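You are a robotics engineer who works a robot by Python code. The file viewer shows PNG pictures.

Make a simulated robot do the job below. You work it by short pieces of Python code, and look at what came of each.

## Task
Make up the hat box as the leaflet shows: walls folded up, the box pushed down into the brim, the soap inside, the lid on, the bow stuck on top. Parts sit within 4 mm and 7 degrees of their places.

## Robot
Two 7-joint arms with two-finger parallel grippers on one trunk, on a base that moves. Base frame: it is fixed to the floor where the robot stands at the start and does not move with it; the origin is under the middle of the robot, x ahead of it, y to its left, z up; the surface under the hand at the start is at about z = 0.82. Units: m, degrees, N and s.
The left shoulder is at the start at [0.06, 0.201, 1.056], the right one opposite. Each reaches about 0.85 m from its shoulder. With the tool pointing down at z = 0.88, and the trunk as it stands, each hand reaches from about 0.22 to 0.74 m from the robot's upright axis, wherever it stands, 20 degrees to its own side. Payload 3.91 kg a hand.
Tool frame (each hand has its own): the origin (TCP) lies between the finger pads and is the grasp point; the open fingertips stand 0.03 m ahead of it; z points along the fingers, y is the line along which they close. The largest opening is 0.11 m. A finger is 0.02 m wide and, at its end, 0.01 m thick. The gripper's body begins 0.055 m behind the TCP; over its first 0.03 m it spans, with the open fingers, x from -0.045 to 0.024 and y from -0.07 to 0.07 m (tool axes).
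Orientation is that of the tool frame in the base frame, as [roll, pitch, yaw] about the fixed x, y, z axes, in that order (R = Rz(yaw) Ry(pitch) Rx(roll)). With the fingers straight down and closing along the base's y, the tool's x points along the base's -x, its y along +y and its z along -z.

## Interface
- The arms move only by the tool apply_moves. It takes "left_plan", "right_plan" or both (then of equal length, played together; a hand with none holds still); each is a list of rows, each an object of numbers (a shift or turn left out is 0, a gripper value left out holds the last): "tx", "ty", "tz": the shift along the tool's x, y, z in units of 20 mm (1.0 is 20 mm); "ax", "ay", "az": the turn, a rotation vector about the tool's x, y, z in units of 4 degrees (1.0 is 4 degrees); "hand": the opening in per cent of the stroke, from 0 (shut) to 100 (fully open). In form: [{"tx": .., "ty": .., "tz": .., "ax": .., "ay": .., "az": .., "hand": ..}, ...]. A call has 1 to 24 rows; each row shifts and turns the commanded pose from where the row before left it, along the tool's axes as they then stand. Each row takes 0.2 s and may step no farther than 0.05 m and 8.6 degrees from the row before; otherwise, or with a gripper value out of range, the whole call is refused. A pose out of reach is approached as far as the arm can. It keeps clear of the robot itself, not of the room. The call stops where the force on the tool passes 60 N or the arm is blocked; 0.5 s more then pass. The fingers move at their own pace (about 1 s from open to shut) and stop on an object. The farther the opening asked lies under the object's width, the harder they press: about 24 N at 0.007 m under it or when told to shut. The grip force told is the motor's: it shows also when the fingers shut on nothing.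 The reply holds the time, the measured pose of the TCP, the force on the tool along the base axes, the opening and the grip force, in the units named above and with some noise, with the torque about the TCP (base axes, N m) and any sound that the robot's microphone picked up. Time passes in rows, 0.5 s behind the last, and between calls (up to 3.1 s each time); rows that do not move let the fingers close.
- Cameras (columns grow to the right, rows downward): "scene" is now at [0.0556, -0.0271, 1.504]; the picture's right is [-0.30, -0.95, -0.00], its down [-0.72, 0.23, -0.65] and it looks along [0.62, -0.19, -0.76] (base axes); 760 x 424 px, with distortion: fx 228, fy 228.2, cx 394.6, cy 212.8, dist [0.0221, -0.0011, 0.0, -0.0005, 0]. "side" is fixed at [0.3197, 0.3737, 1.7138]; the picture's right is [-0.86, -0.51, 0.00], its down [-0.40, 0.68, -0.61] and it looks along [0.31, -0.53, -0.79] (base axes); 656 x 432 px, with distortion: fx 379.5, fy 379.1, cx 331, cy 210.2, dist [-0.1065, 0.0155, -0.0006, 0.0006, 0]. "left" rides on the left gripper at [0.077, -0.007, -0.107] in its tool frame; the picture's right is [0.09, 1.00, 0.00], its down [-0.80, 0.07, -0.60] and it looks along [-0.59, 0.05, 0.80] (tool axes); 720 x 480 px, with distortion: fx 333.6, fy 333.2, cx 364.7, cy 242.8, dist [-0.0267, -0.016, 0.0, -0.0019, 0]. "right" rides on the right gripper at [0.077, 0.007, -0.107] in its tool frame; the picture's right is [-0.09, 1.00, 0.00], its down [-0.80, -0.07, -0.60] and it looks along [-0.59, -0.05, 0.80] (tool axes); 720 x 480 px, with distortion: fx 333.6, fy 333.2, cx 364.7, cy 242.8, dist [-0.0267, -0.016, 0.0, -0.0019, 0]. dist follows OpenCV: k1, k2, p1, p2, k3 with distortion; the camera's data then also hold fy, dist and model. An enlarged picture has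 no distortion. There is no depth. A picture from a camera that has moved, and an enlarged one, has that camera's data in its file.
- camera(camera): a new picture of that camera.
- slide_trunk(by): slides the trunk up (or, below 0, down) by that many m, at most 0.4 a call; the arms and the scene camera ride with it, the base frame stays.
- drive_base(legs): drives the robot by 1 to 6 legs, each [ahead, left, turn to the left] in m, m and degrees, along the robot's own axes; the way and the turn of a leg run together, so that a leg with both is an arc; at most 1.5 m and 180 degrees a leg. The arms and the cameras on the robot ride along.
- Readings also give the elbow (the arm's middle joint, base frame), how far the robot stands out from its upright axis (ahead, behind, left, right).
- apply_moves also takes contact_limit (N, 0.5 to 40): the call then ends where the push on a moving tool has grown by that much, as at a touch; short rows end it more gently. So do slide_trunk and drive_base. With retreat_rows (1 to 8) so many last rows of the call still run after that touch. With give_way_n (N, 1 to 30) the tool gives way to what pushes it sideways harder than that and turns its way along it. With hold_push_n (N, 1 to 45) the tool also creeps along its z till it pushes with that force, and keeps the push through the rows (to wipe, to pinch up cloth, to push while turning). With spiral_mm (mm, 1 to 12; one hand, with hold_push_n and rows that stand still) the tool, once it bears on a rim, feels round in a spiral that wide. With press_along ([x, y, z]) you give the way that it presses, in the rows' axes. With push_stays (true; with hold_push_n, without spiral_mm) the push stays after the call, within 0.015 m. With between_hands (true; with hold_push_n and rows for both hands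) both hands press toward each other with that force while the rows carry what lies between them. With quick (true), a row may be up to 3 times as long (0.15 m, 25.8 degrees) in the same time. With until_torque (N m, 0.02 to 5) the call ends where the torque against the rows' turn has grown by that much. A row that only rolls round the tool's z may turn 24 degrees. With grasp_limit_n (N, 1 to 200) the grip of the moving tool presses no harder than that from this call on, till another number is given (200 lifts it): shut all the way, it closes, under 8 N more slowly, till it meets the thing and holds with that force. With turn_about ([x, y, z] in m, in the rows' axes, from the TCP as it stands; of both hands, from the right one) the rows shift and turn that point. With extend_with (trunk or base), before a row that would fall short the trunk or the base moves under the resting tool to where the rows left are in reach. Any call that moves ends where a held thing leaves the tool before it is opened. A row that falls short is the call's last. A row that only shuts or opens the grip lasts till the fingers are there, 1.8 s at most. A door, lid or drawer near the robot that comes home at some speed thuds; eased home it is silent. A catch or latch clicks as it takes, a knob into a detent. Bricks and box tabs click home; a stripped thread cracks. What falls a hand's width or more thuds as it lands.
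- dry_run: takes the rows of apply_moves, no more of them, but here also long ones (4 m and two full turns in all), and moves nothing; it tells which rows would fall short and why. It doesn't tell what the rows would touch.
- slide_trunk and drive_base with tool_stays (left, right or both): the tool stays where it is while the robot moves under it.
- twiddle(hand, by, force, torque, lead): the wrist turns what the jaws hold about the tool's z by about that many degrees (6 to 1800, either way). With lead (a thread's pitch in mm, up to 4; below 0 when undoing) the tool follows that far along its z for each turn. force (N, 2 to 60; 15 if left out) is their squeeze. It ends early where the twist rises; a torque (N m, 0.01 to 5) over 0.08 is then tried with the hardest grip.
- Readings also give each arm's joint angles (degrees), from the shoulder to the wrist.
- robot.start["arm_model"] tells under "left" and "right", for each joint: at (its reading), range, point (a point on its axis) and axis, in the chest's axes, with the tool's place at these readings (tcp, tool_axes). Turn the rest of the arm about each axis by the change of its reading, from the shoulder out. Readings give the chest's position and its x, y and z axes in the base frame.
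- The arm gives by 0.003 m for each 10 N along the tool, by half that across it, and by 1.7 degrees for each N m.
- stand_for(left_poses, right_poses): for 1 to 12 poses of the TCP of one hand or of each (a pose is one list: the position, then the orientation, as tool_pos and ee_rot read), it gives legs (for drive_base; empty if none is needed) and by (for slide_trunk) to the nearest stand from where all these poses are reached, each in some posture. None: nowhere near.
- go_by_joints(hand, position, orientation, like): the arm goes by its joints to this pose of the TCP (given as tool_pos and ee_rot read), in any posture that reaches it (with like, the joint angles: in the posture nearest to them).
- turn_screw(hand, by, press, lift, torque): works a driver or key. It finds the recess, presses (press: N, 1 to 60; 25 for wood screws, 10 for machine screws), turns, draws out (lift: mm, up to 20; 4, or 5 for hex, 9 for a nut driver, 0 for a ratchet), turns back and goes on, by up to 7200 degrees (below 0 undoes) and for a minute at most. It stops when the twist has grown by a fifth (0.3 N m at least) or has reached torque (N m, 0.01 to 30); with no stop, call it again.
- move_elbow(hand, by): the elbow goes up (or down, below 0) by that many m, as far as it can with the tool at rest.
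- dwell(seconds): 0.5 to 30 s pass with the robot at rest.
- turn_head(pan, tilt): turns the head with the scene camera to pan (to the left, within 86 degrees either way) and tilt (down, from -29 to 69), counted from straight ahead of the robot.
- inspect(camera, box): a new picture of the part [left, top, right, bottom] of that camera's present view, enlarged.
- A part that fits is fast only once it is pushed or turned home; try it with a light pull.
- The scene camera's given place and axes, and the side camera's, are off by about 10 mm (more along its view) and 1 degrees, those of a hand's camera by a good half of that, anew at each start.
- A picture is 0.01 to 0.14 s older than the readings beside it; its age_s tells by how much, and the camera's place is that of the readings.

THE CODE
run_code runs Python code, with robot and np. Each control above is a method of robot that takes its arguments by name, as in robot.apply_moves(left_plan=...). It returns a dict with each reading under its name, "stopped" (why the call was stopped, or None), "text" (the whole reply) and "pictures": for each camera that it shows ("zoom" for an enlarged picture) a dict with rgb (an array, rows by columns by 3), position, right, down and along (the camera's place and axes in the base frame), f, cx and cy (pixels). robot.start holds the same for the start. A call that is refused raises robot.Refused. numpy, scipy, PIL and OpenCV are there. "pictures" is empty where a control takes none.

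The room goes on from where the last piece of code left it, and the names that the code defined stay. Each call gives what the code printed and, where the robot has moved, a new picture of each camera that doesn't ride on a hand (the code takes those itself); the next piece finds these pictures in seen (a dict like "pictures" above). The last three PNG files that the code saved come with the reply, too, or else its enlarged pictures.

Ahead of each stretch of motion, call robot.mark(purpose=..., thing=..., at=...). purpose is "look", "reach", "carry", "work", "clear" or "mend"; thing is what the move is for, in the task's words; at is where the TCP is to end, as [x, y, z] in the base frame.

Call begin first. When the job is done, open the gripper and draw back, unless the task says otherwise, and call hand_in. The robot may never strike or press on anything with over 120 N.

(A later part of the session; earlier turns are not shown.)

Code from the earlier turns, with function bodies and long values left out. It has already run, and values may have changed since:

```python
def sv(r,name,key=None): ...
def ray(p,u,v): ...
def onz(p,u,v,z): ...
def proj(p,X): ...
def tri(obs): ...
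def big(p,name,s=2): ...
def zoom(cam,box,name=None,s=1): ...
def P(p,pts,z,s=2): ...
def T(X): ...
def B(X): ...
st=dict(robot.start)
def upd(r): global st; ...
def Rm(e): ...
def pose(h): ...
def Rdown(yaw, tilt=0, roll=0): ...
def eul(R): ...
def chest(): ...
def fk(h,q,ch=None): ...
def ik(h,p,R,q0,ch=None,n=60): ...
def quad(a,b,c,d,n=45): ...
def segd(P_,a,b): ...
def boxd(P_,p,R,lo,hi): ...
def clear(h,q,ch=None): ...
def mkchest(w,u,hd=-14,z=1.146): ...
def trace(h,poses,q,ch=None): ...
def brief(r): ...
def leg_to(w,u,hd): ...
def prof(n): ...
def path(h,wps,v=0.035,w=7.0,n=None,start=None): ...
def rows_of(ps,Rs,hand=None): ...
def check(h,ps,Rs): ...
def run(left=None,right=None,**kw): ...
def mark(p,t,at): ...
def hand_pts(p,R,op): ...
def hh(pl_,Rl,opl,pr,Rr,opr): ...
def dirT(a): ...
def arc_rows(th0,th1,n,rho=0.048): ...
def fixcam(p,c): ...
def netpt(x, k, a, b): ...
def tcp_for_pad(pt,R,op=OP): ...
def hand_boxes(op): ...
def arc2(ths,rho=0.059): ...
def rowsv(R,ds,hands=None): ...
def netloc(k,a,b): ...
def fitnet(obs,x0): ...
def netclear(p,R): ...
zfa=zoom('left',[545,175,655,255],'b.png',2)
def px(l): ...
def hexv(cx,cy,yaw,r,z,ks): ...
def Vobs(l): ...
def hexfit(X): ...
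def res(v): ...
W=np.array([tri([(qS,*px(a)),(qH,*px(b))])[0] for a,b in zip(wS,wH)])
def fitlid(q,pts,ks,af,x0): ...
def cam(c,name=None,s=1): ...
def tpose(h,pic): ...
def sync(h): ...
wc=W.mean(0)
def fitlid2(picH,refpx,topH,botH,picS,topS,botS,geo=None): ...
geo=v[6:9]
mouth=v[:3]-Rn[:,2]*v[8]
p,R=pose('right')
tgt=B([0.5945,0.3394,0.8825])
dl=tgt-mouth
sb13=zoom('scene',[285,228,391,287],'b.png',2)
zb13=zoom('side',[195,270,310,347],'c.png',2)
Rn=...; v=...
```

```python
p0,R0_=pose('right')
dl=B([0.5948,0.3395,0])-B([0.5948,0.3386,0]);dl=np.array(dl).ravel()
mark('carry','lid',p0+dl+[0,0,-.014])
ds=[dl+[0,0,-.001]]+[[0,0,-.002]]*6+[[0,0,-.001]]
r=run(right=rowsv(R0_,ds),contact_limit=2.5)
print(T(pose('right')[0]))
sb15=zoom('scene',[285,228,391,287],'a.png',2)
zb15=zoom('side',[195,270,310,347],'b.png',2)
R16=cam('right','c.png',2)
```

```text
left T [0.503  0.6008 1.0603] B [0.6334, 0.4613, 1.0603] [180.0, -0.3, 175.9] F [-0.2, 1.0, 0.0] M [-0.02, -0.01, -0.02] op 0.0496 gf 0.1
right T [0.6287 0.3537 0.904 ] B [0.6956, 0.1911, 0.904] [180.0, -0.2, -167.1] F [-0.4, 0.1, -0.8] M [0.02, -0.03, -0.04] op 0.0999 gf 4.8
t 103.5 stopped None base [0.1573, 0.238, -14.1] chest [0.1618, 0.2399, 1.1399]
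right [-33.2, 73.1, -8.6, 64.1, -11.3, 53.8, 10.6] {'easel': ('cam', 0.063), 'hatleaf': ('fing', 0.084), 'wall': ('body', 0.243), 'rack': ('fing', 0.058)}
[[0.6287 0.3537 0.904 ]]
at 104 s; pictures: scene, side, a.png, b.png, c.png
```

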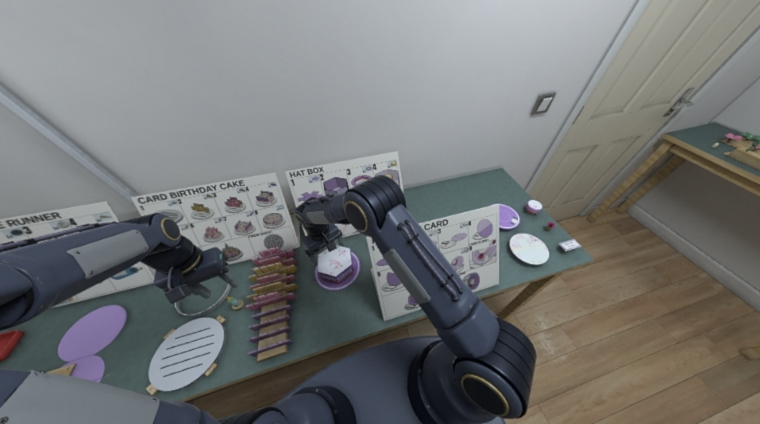

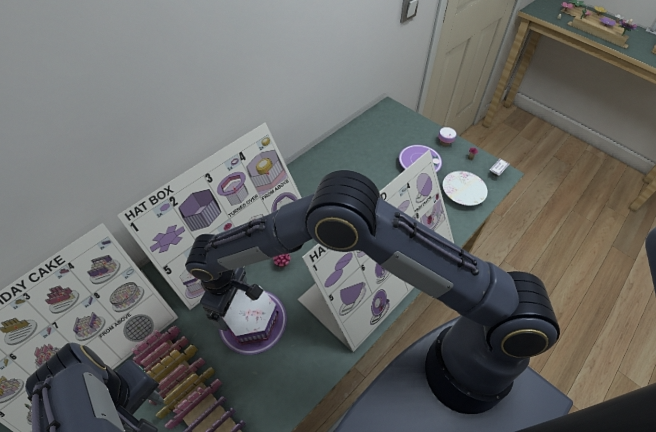

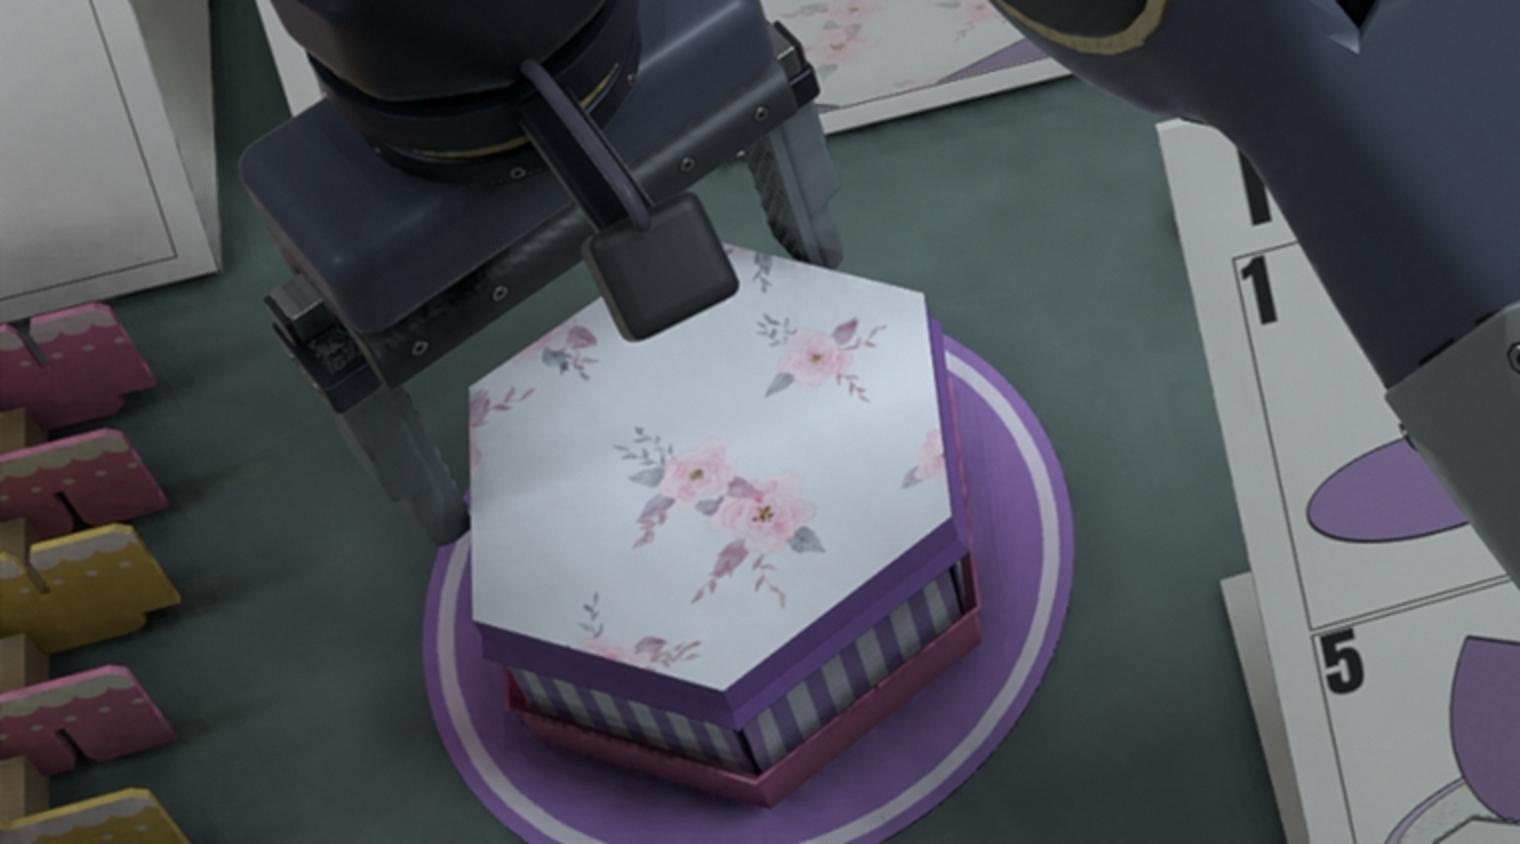

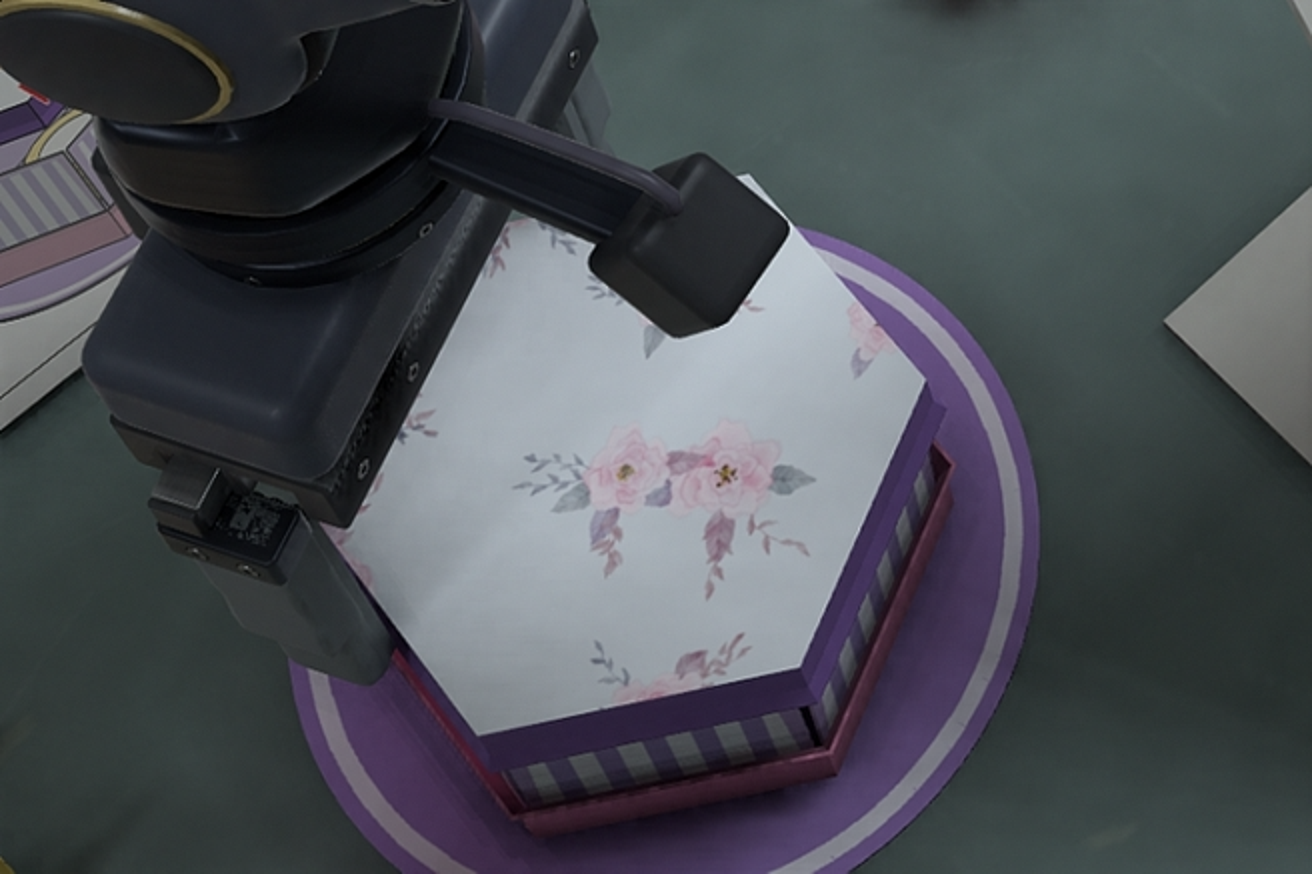

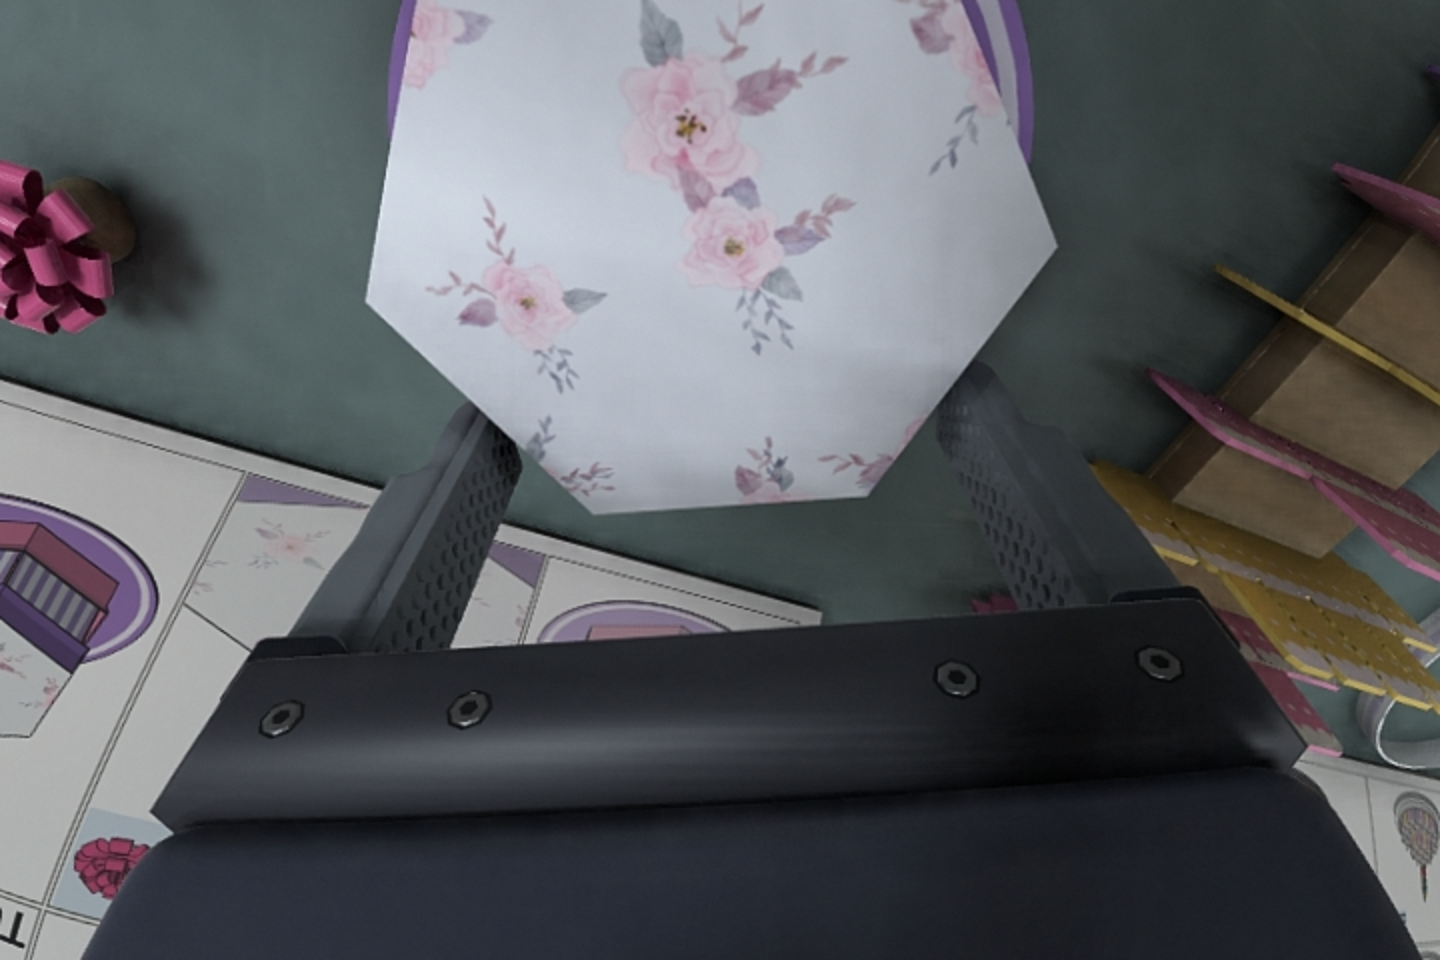

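```python
v,Rn=fitlid2(sb15,{3:(504,708),4:(979,610),6:(1221,580)},{5:(469,386),0:(473,619),1:(724,690),2:(952,517),3:(924,293)},{0:(483,657),1:(735,728),2:(969,549),3:(941,322)},zb15,{0:(479,736),1:(803,667),2:(926,379),3:(749,175)},{0:(490,772),1:(816,701),2:(945,404)},geo)
zbow1=zoom('side',[255,240,315,280],'a.png',2)
big(zfa,'b.png',2)
sc=cam('scene','c.png',2)
```

```text
top [[0.5961 0.3391 0.8842]] mouth [[0.5956 0.3391 0.8695]] rpy [ 2.0769  0.2779 86.8956] af [0.1141 0.1179] h 0.01466063540389994 res 1.3071907230267357 0.5403271321636802
at 104 s; pictures: a.png, b.png, c.png
```

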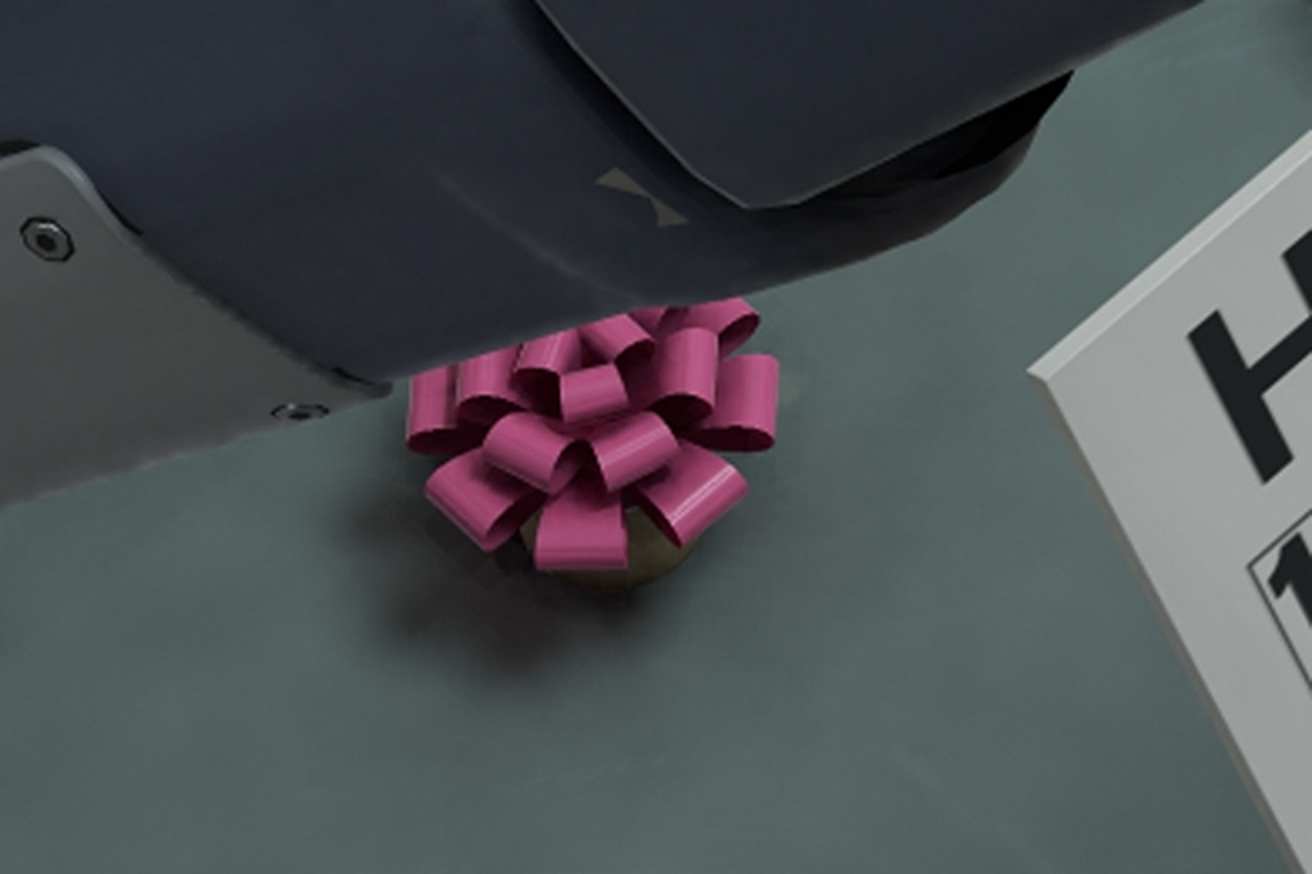

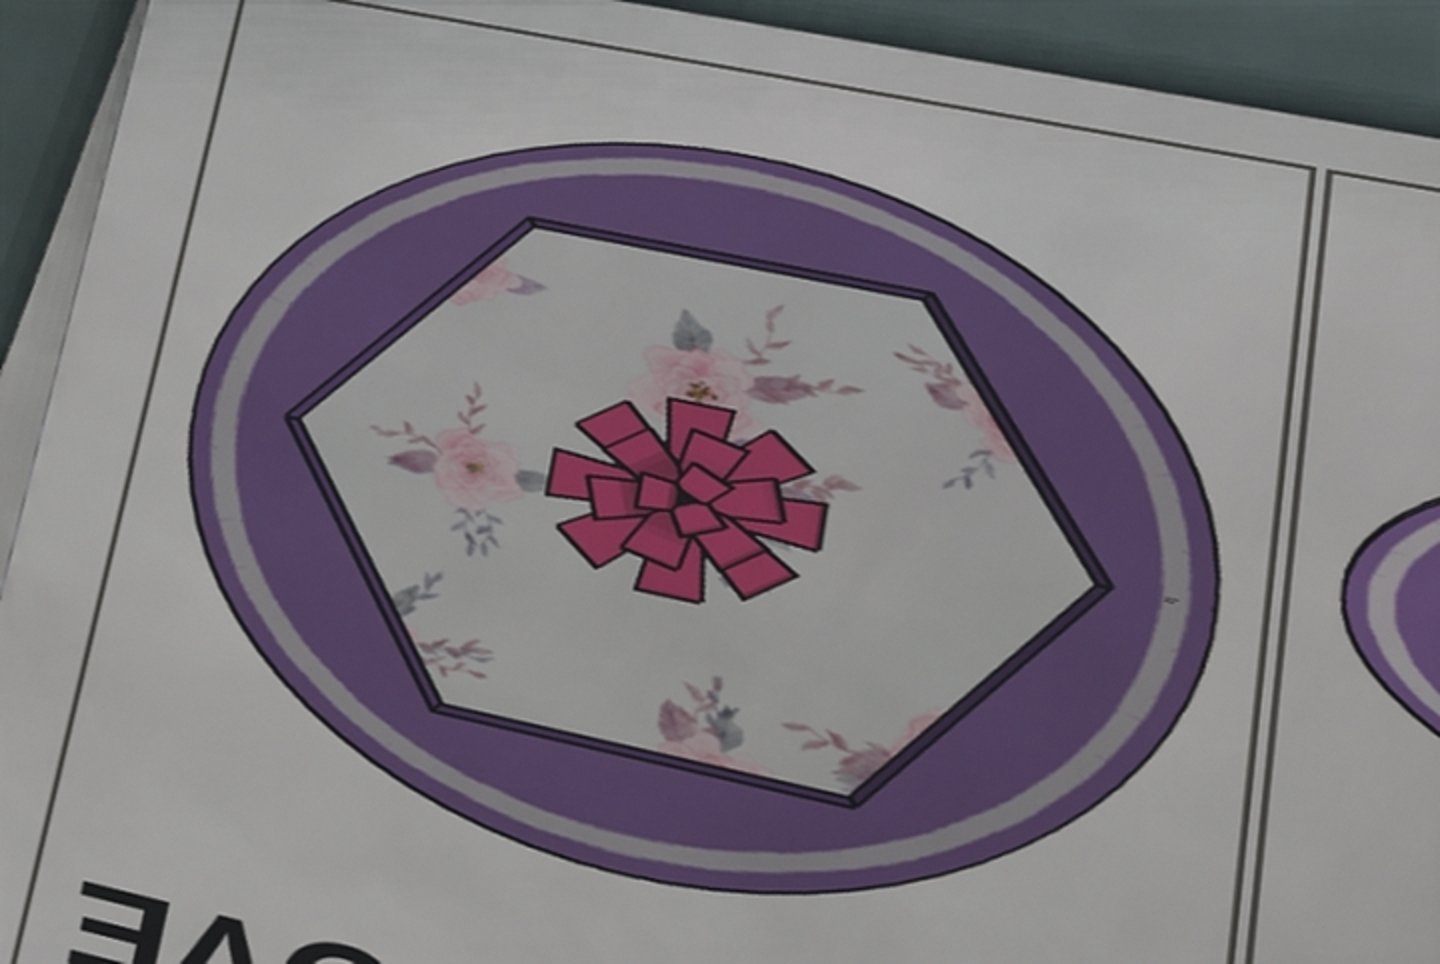

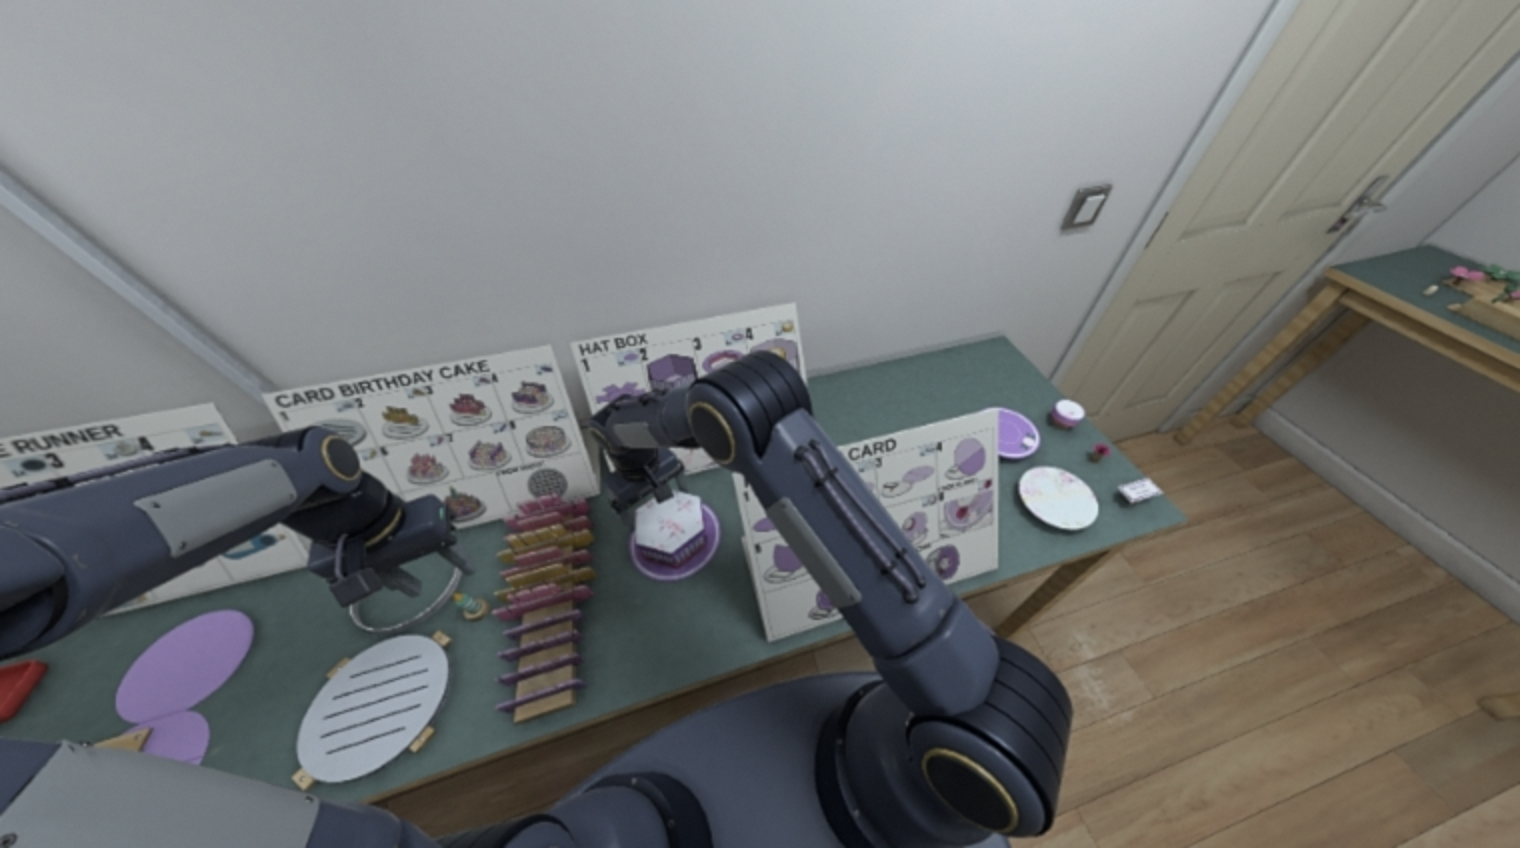

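```python
p0,R0_=pose('right')
pc=np.array(B([0.5950,0.3393,0.924])).ravel()
print(T(p0),T(pc))
mark('work','lid',[pc[0],pc[1],0.911])
up_=np.array([0,0,1.])
d=pc-p0;d[2]=0
ds=[[0,0,0],up_*.006,up_*.012,d*.2+up_*.005,d*.45,d*.3-up_*.002,d*.05-up_*.002]
rows=rowsv(R0_,ds,[0.11,None,None,0.06,None,None,None]);rows[0]={'hand':100}
r=run(right=rows)
print(T(pose('right')[0]))
sb16=zoom('scene',[285,228,391,287],'a.png',2)
zb16=zoom('side',[195,270,310,347],'b.png',2)
R17=cam('right','c.png',2)
```

```text
[[0.6287 0.3537 0.904 ]] [[0.595  0.3393 0.924 ]]
left T [0.503  0.6008 1.0603] B [0.6334, 0.4613, 1.0603] [180.0, -0.3, 175.9] F [-0.6, -0.4, 0.4] M [0.0, 0.0, 0.04] op 0.0496 gf 0.1
right T [0.5958 0.3405 0.9215] B [0.6605, 0.1862, 0.9215] [-179.8, -0.1, -167.3] F [0.5, 0.5, -0.6] M [-0.03, 0.0, 0.01] op 0.0919 gf 0.1
t 106.0 stopped None base [0.1573, 0.238, -14.1] chest [0.1617, 0.2399, 1.1399]
right [-35.5, 66.1, -9.2, 75.9, -11.8, 49.2, 12.6] {'easel': ('cam', 0.047), 'hatleaf': ('fing', 0.123), 'wall': ('body', 0.278), 'rack': ('fing', 0.076)}
[[0.5958 0.3405 0.9215]]
at 107 s; pictures: scene, side, a.png, b.png, c.png
```

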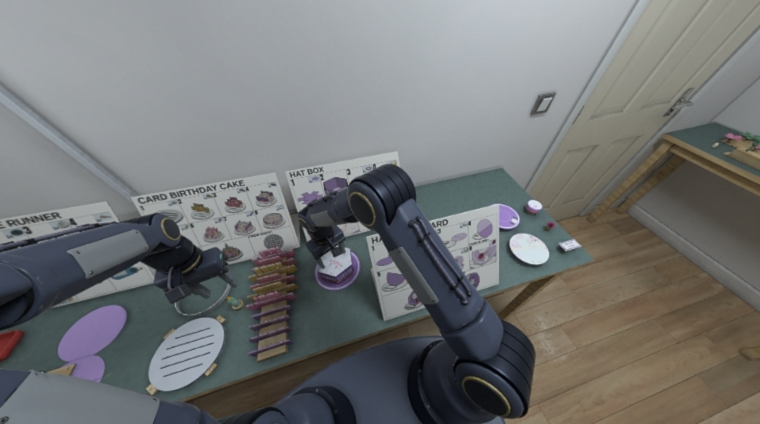

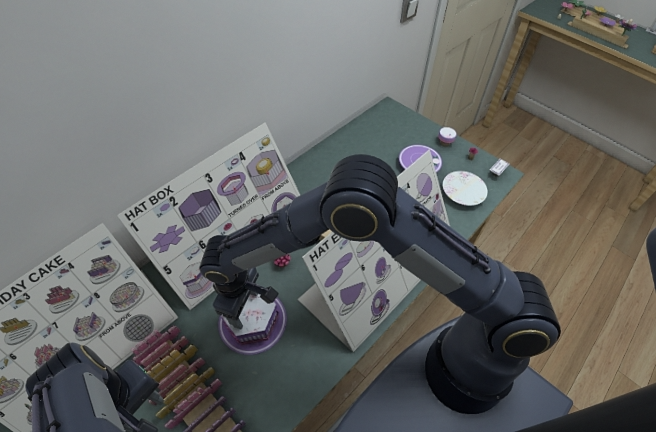

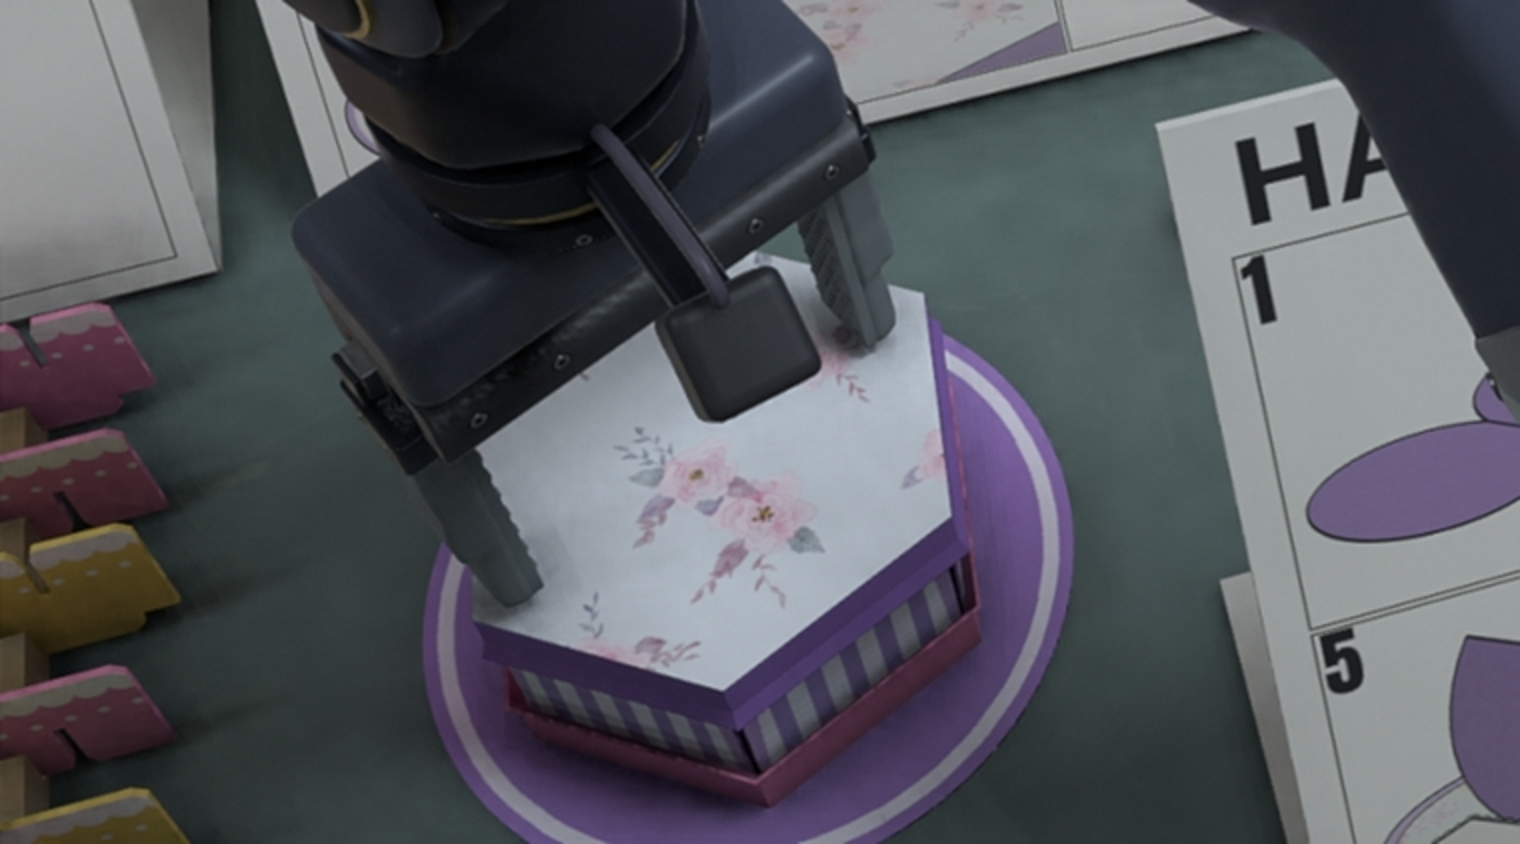

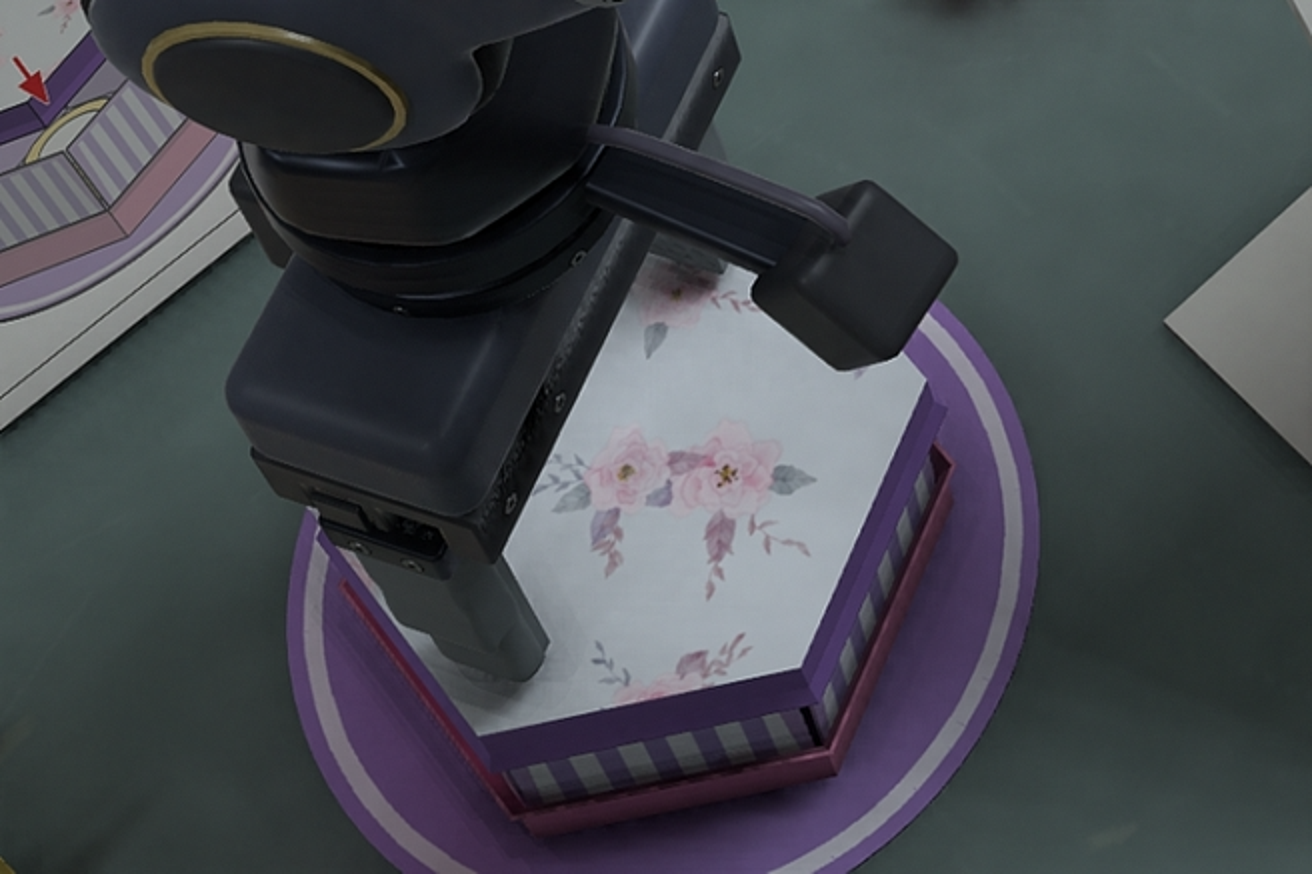

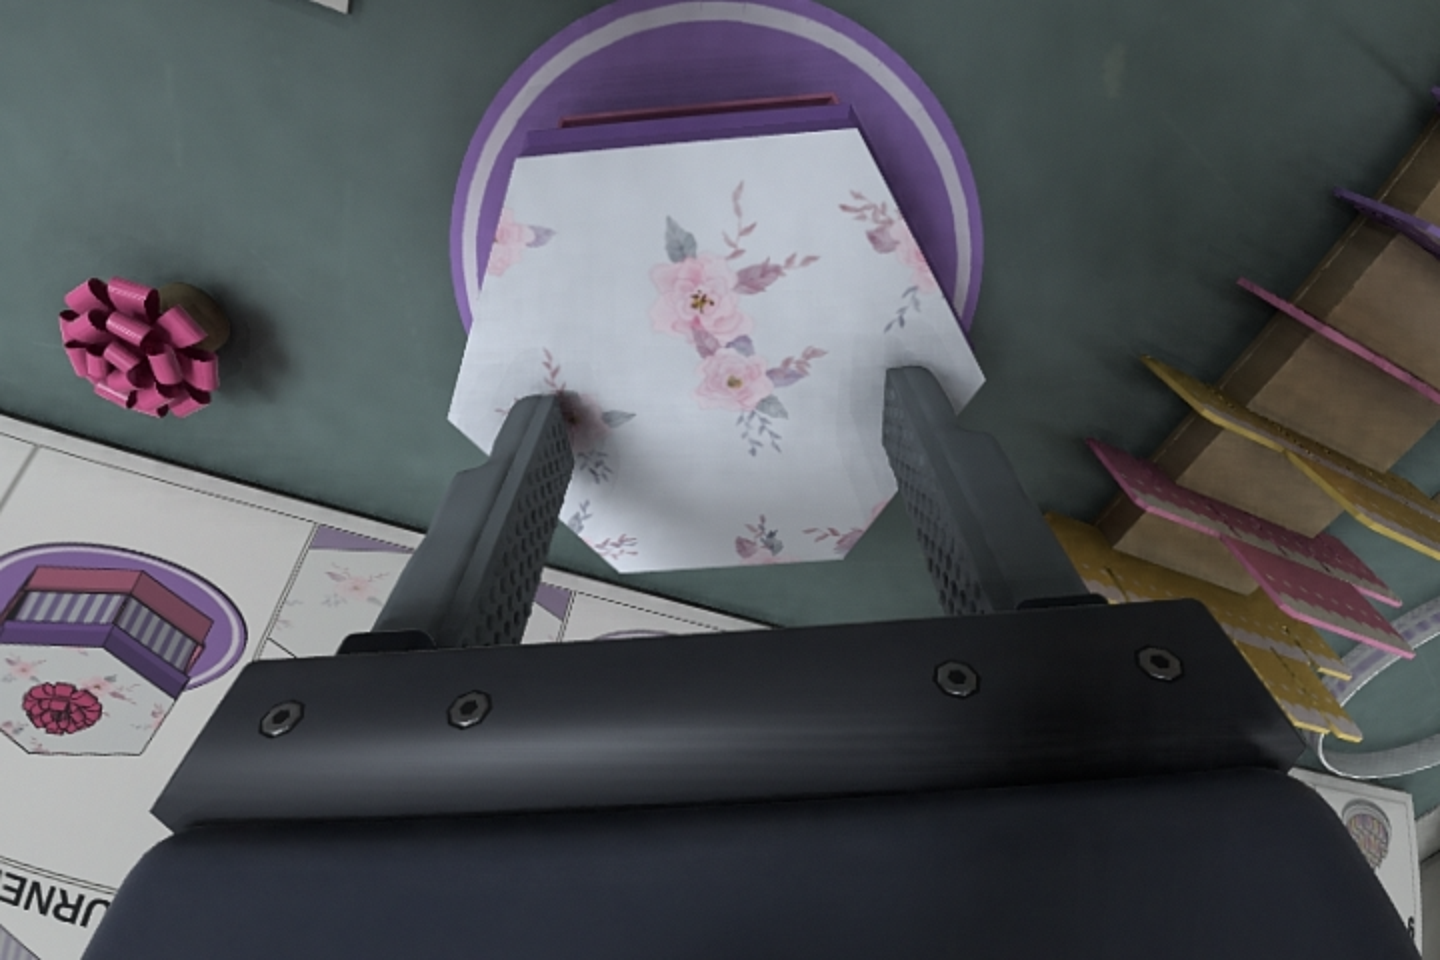

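```python
p0,R0_=pose('right')
print(st['right_gripper_opening'] if 'right_gripper_opening' in st else [k for k in st])
mark('work','lid',[p0[0],p0[1],0.911])
ds=[up_*-.003,up_*-.002,up_*-.002]+[up_*-.0012]*7
r=run(right=rowsv(R0_,ds,[0.075]+[None]*9),contact_limit=8,grasp_limit_n=10)
print(T(pose('right')[0]))
sb17=zoom('scene',[285,228,391,287],'a.png',2)
zb17=zoom('side',[195,270,310,347],'b.png',2)
R18=cam('right','c.png',2)
```

```text
['stopped', 'text', 't', 'left_tool_pos', 'left_ee_rot', 'left_wrist_force', 'left_wrist_torque', 'left_opening', 'left_grasp_force', 'left_joint angles', 'left_elbow', 'right_tool_pos', 'right_ee_rot', 'right_wrist_force', 'right_wrist_torque', 'right_opening', 'right_grasp_force', 'right_joint angles', 'right_elbow', 'trunk travel left (down, up)', 'robot x, y, heading', 'stands out', 'chest position', 'chest axes', 'head pan, tilt', 'pictures', 'arm_model', "left joints allow a turn about the tool's z of", 'stopped in row 6 (left hand)', 'left_mean force', 'right_mean force', "right joints allow a turn about the tool's z of", 'right_still pressing with', 'stopped in row 5 (left hand)', 'stopped in row 4 (left hand)', 'stopped in row 4 (right hand)']
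left T [0.503  0.6008 1.0604] B [0.6334, 0.4613, 1.0604] [180.0, -0.3, 175.9] F [0.3, 0.4, -1.5] M [0.0, 0.02, 0.01] op 0.0496 gf 0.0
right T [0.5968 0.3403 0.9112] B [0.6614, 0.1858, 0.9112] [-179.9, -0.3, -167.2] F [-0.9, -0.5, -0.2] M [-0.05, -0.03, 0.0] op 0.0749 gf 0.2
t 110.0 stopped stopped in row 10 (right hand): the force on the tool changed by as much as was asked; the commanded pose now lies on the row's line, as far along as the tool got base [0.1573, 0.238, -14.1] chest [0.1617, 0.2398, 1.1398]
right [-34.9, 67.4, -9.1, 75.2, -11.8, 48.6, 12.4] {'easel': ('cam', 0.046), 'hatleaf': ('fing', 0.116), 'wall': ('body', 0.276), 'rack': ('fing', 0.073)}
[[0.5968 0.3403 0.9112]]
at 110 s; pictures: scene, side, a.png, b.png, c.png
```

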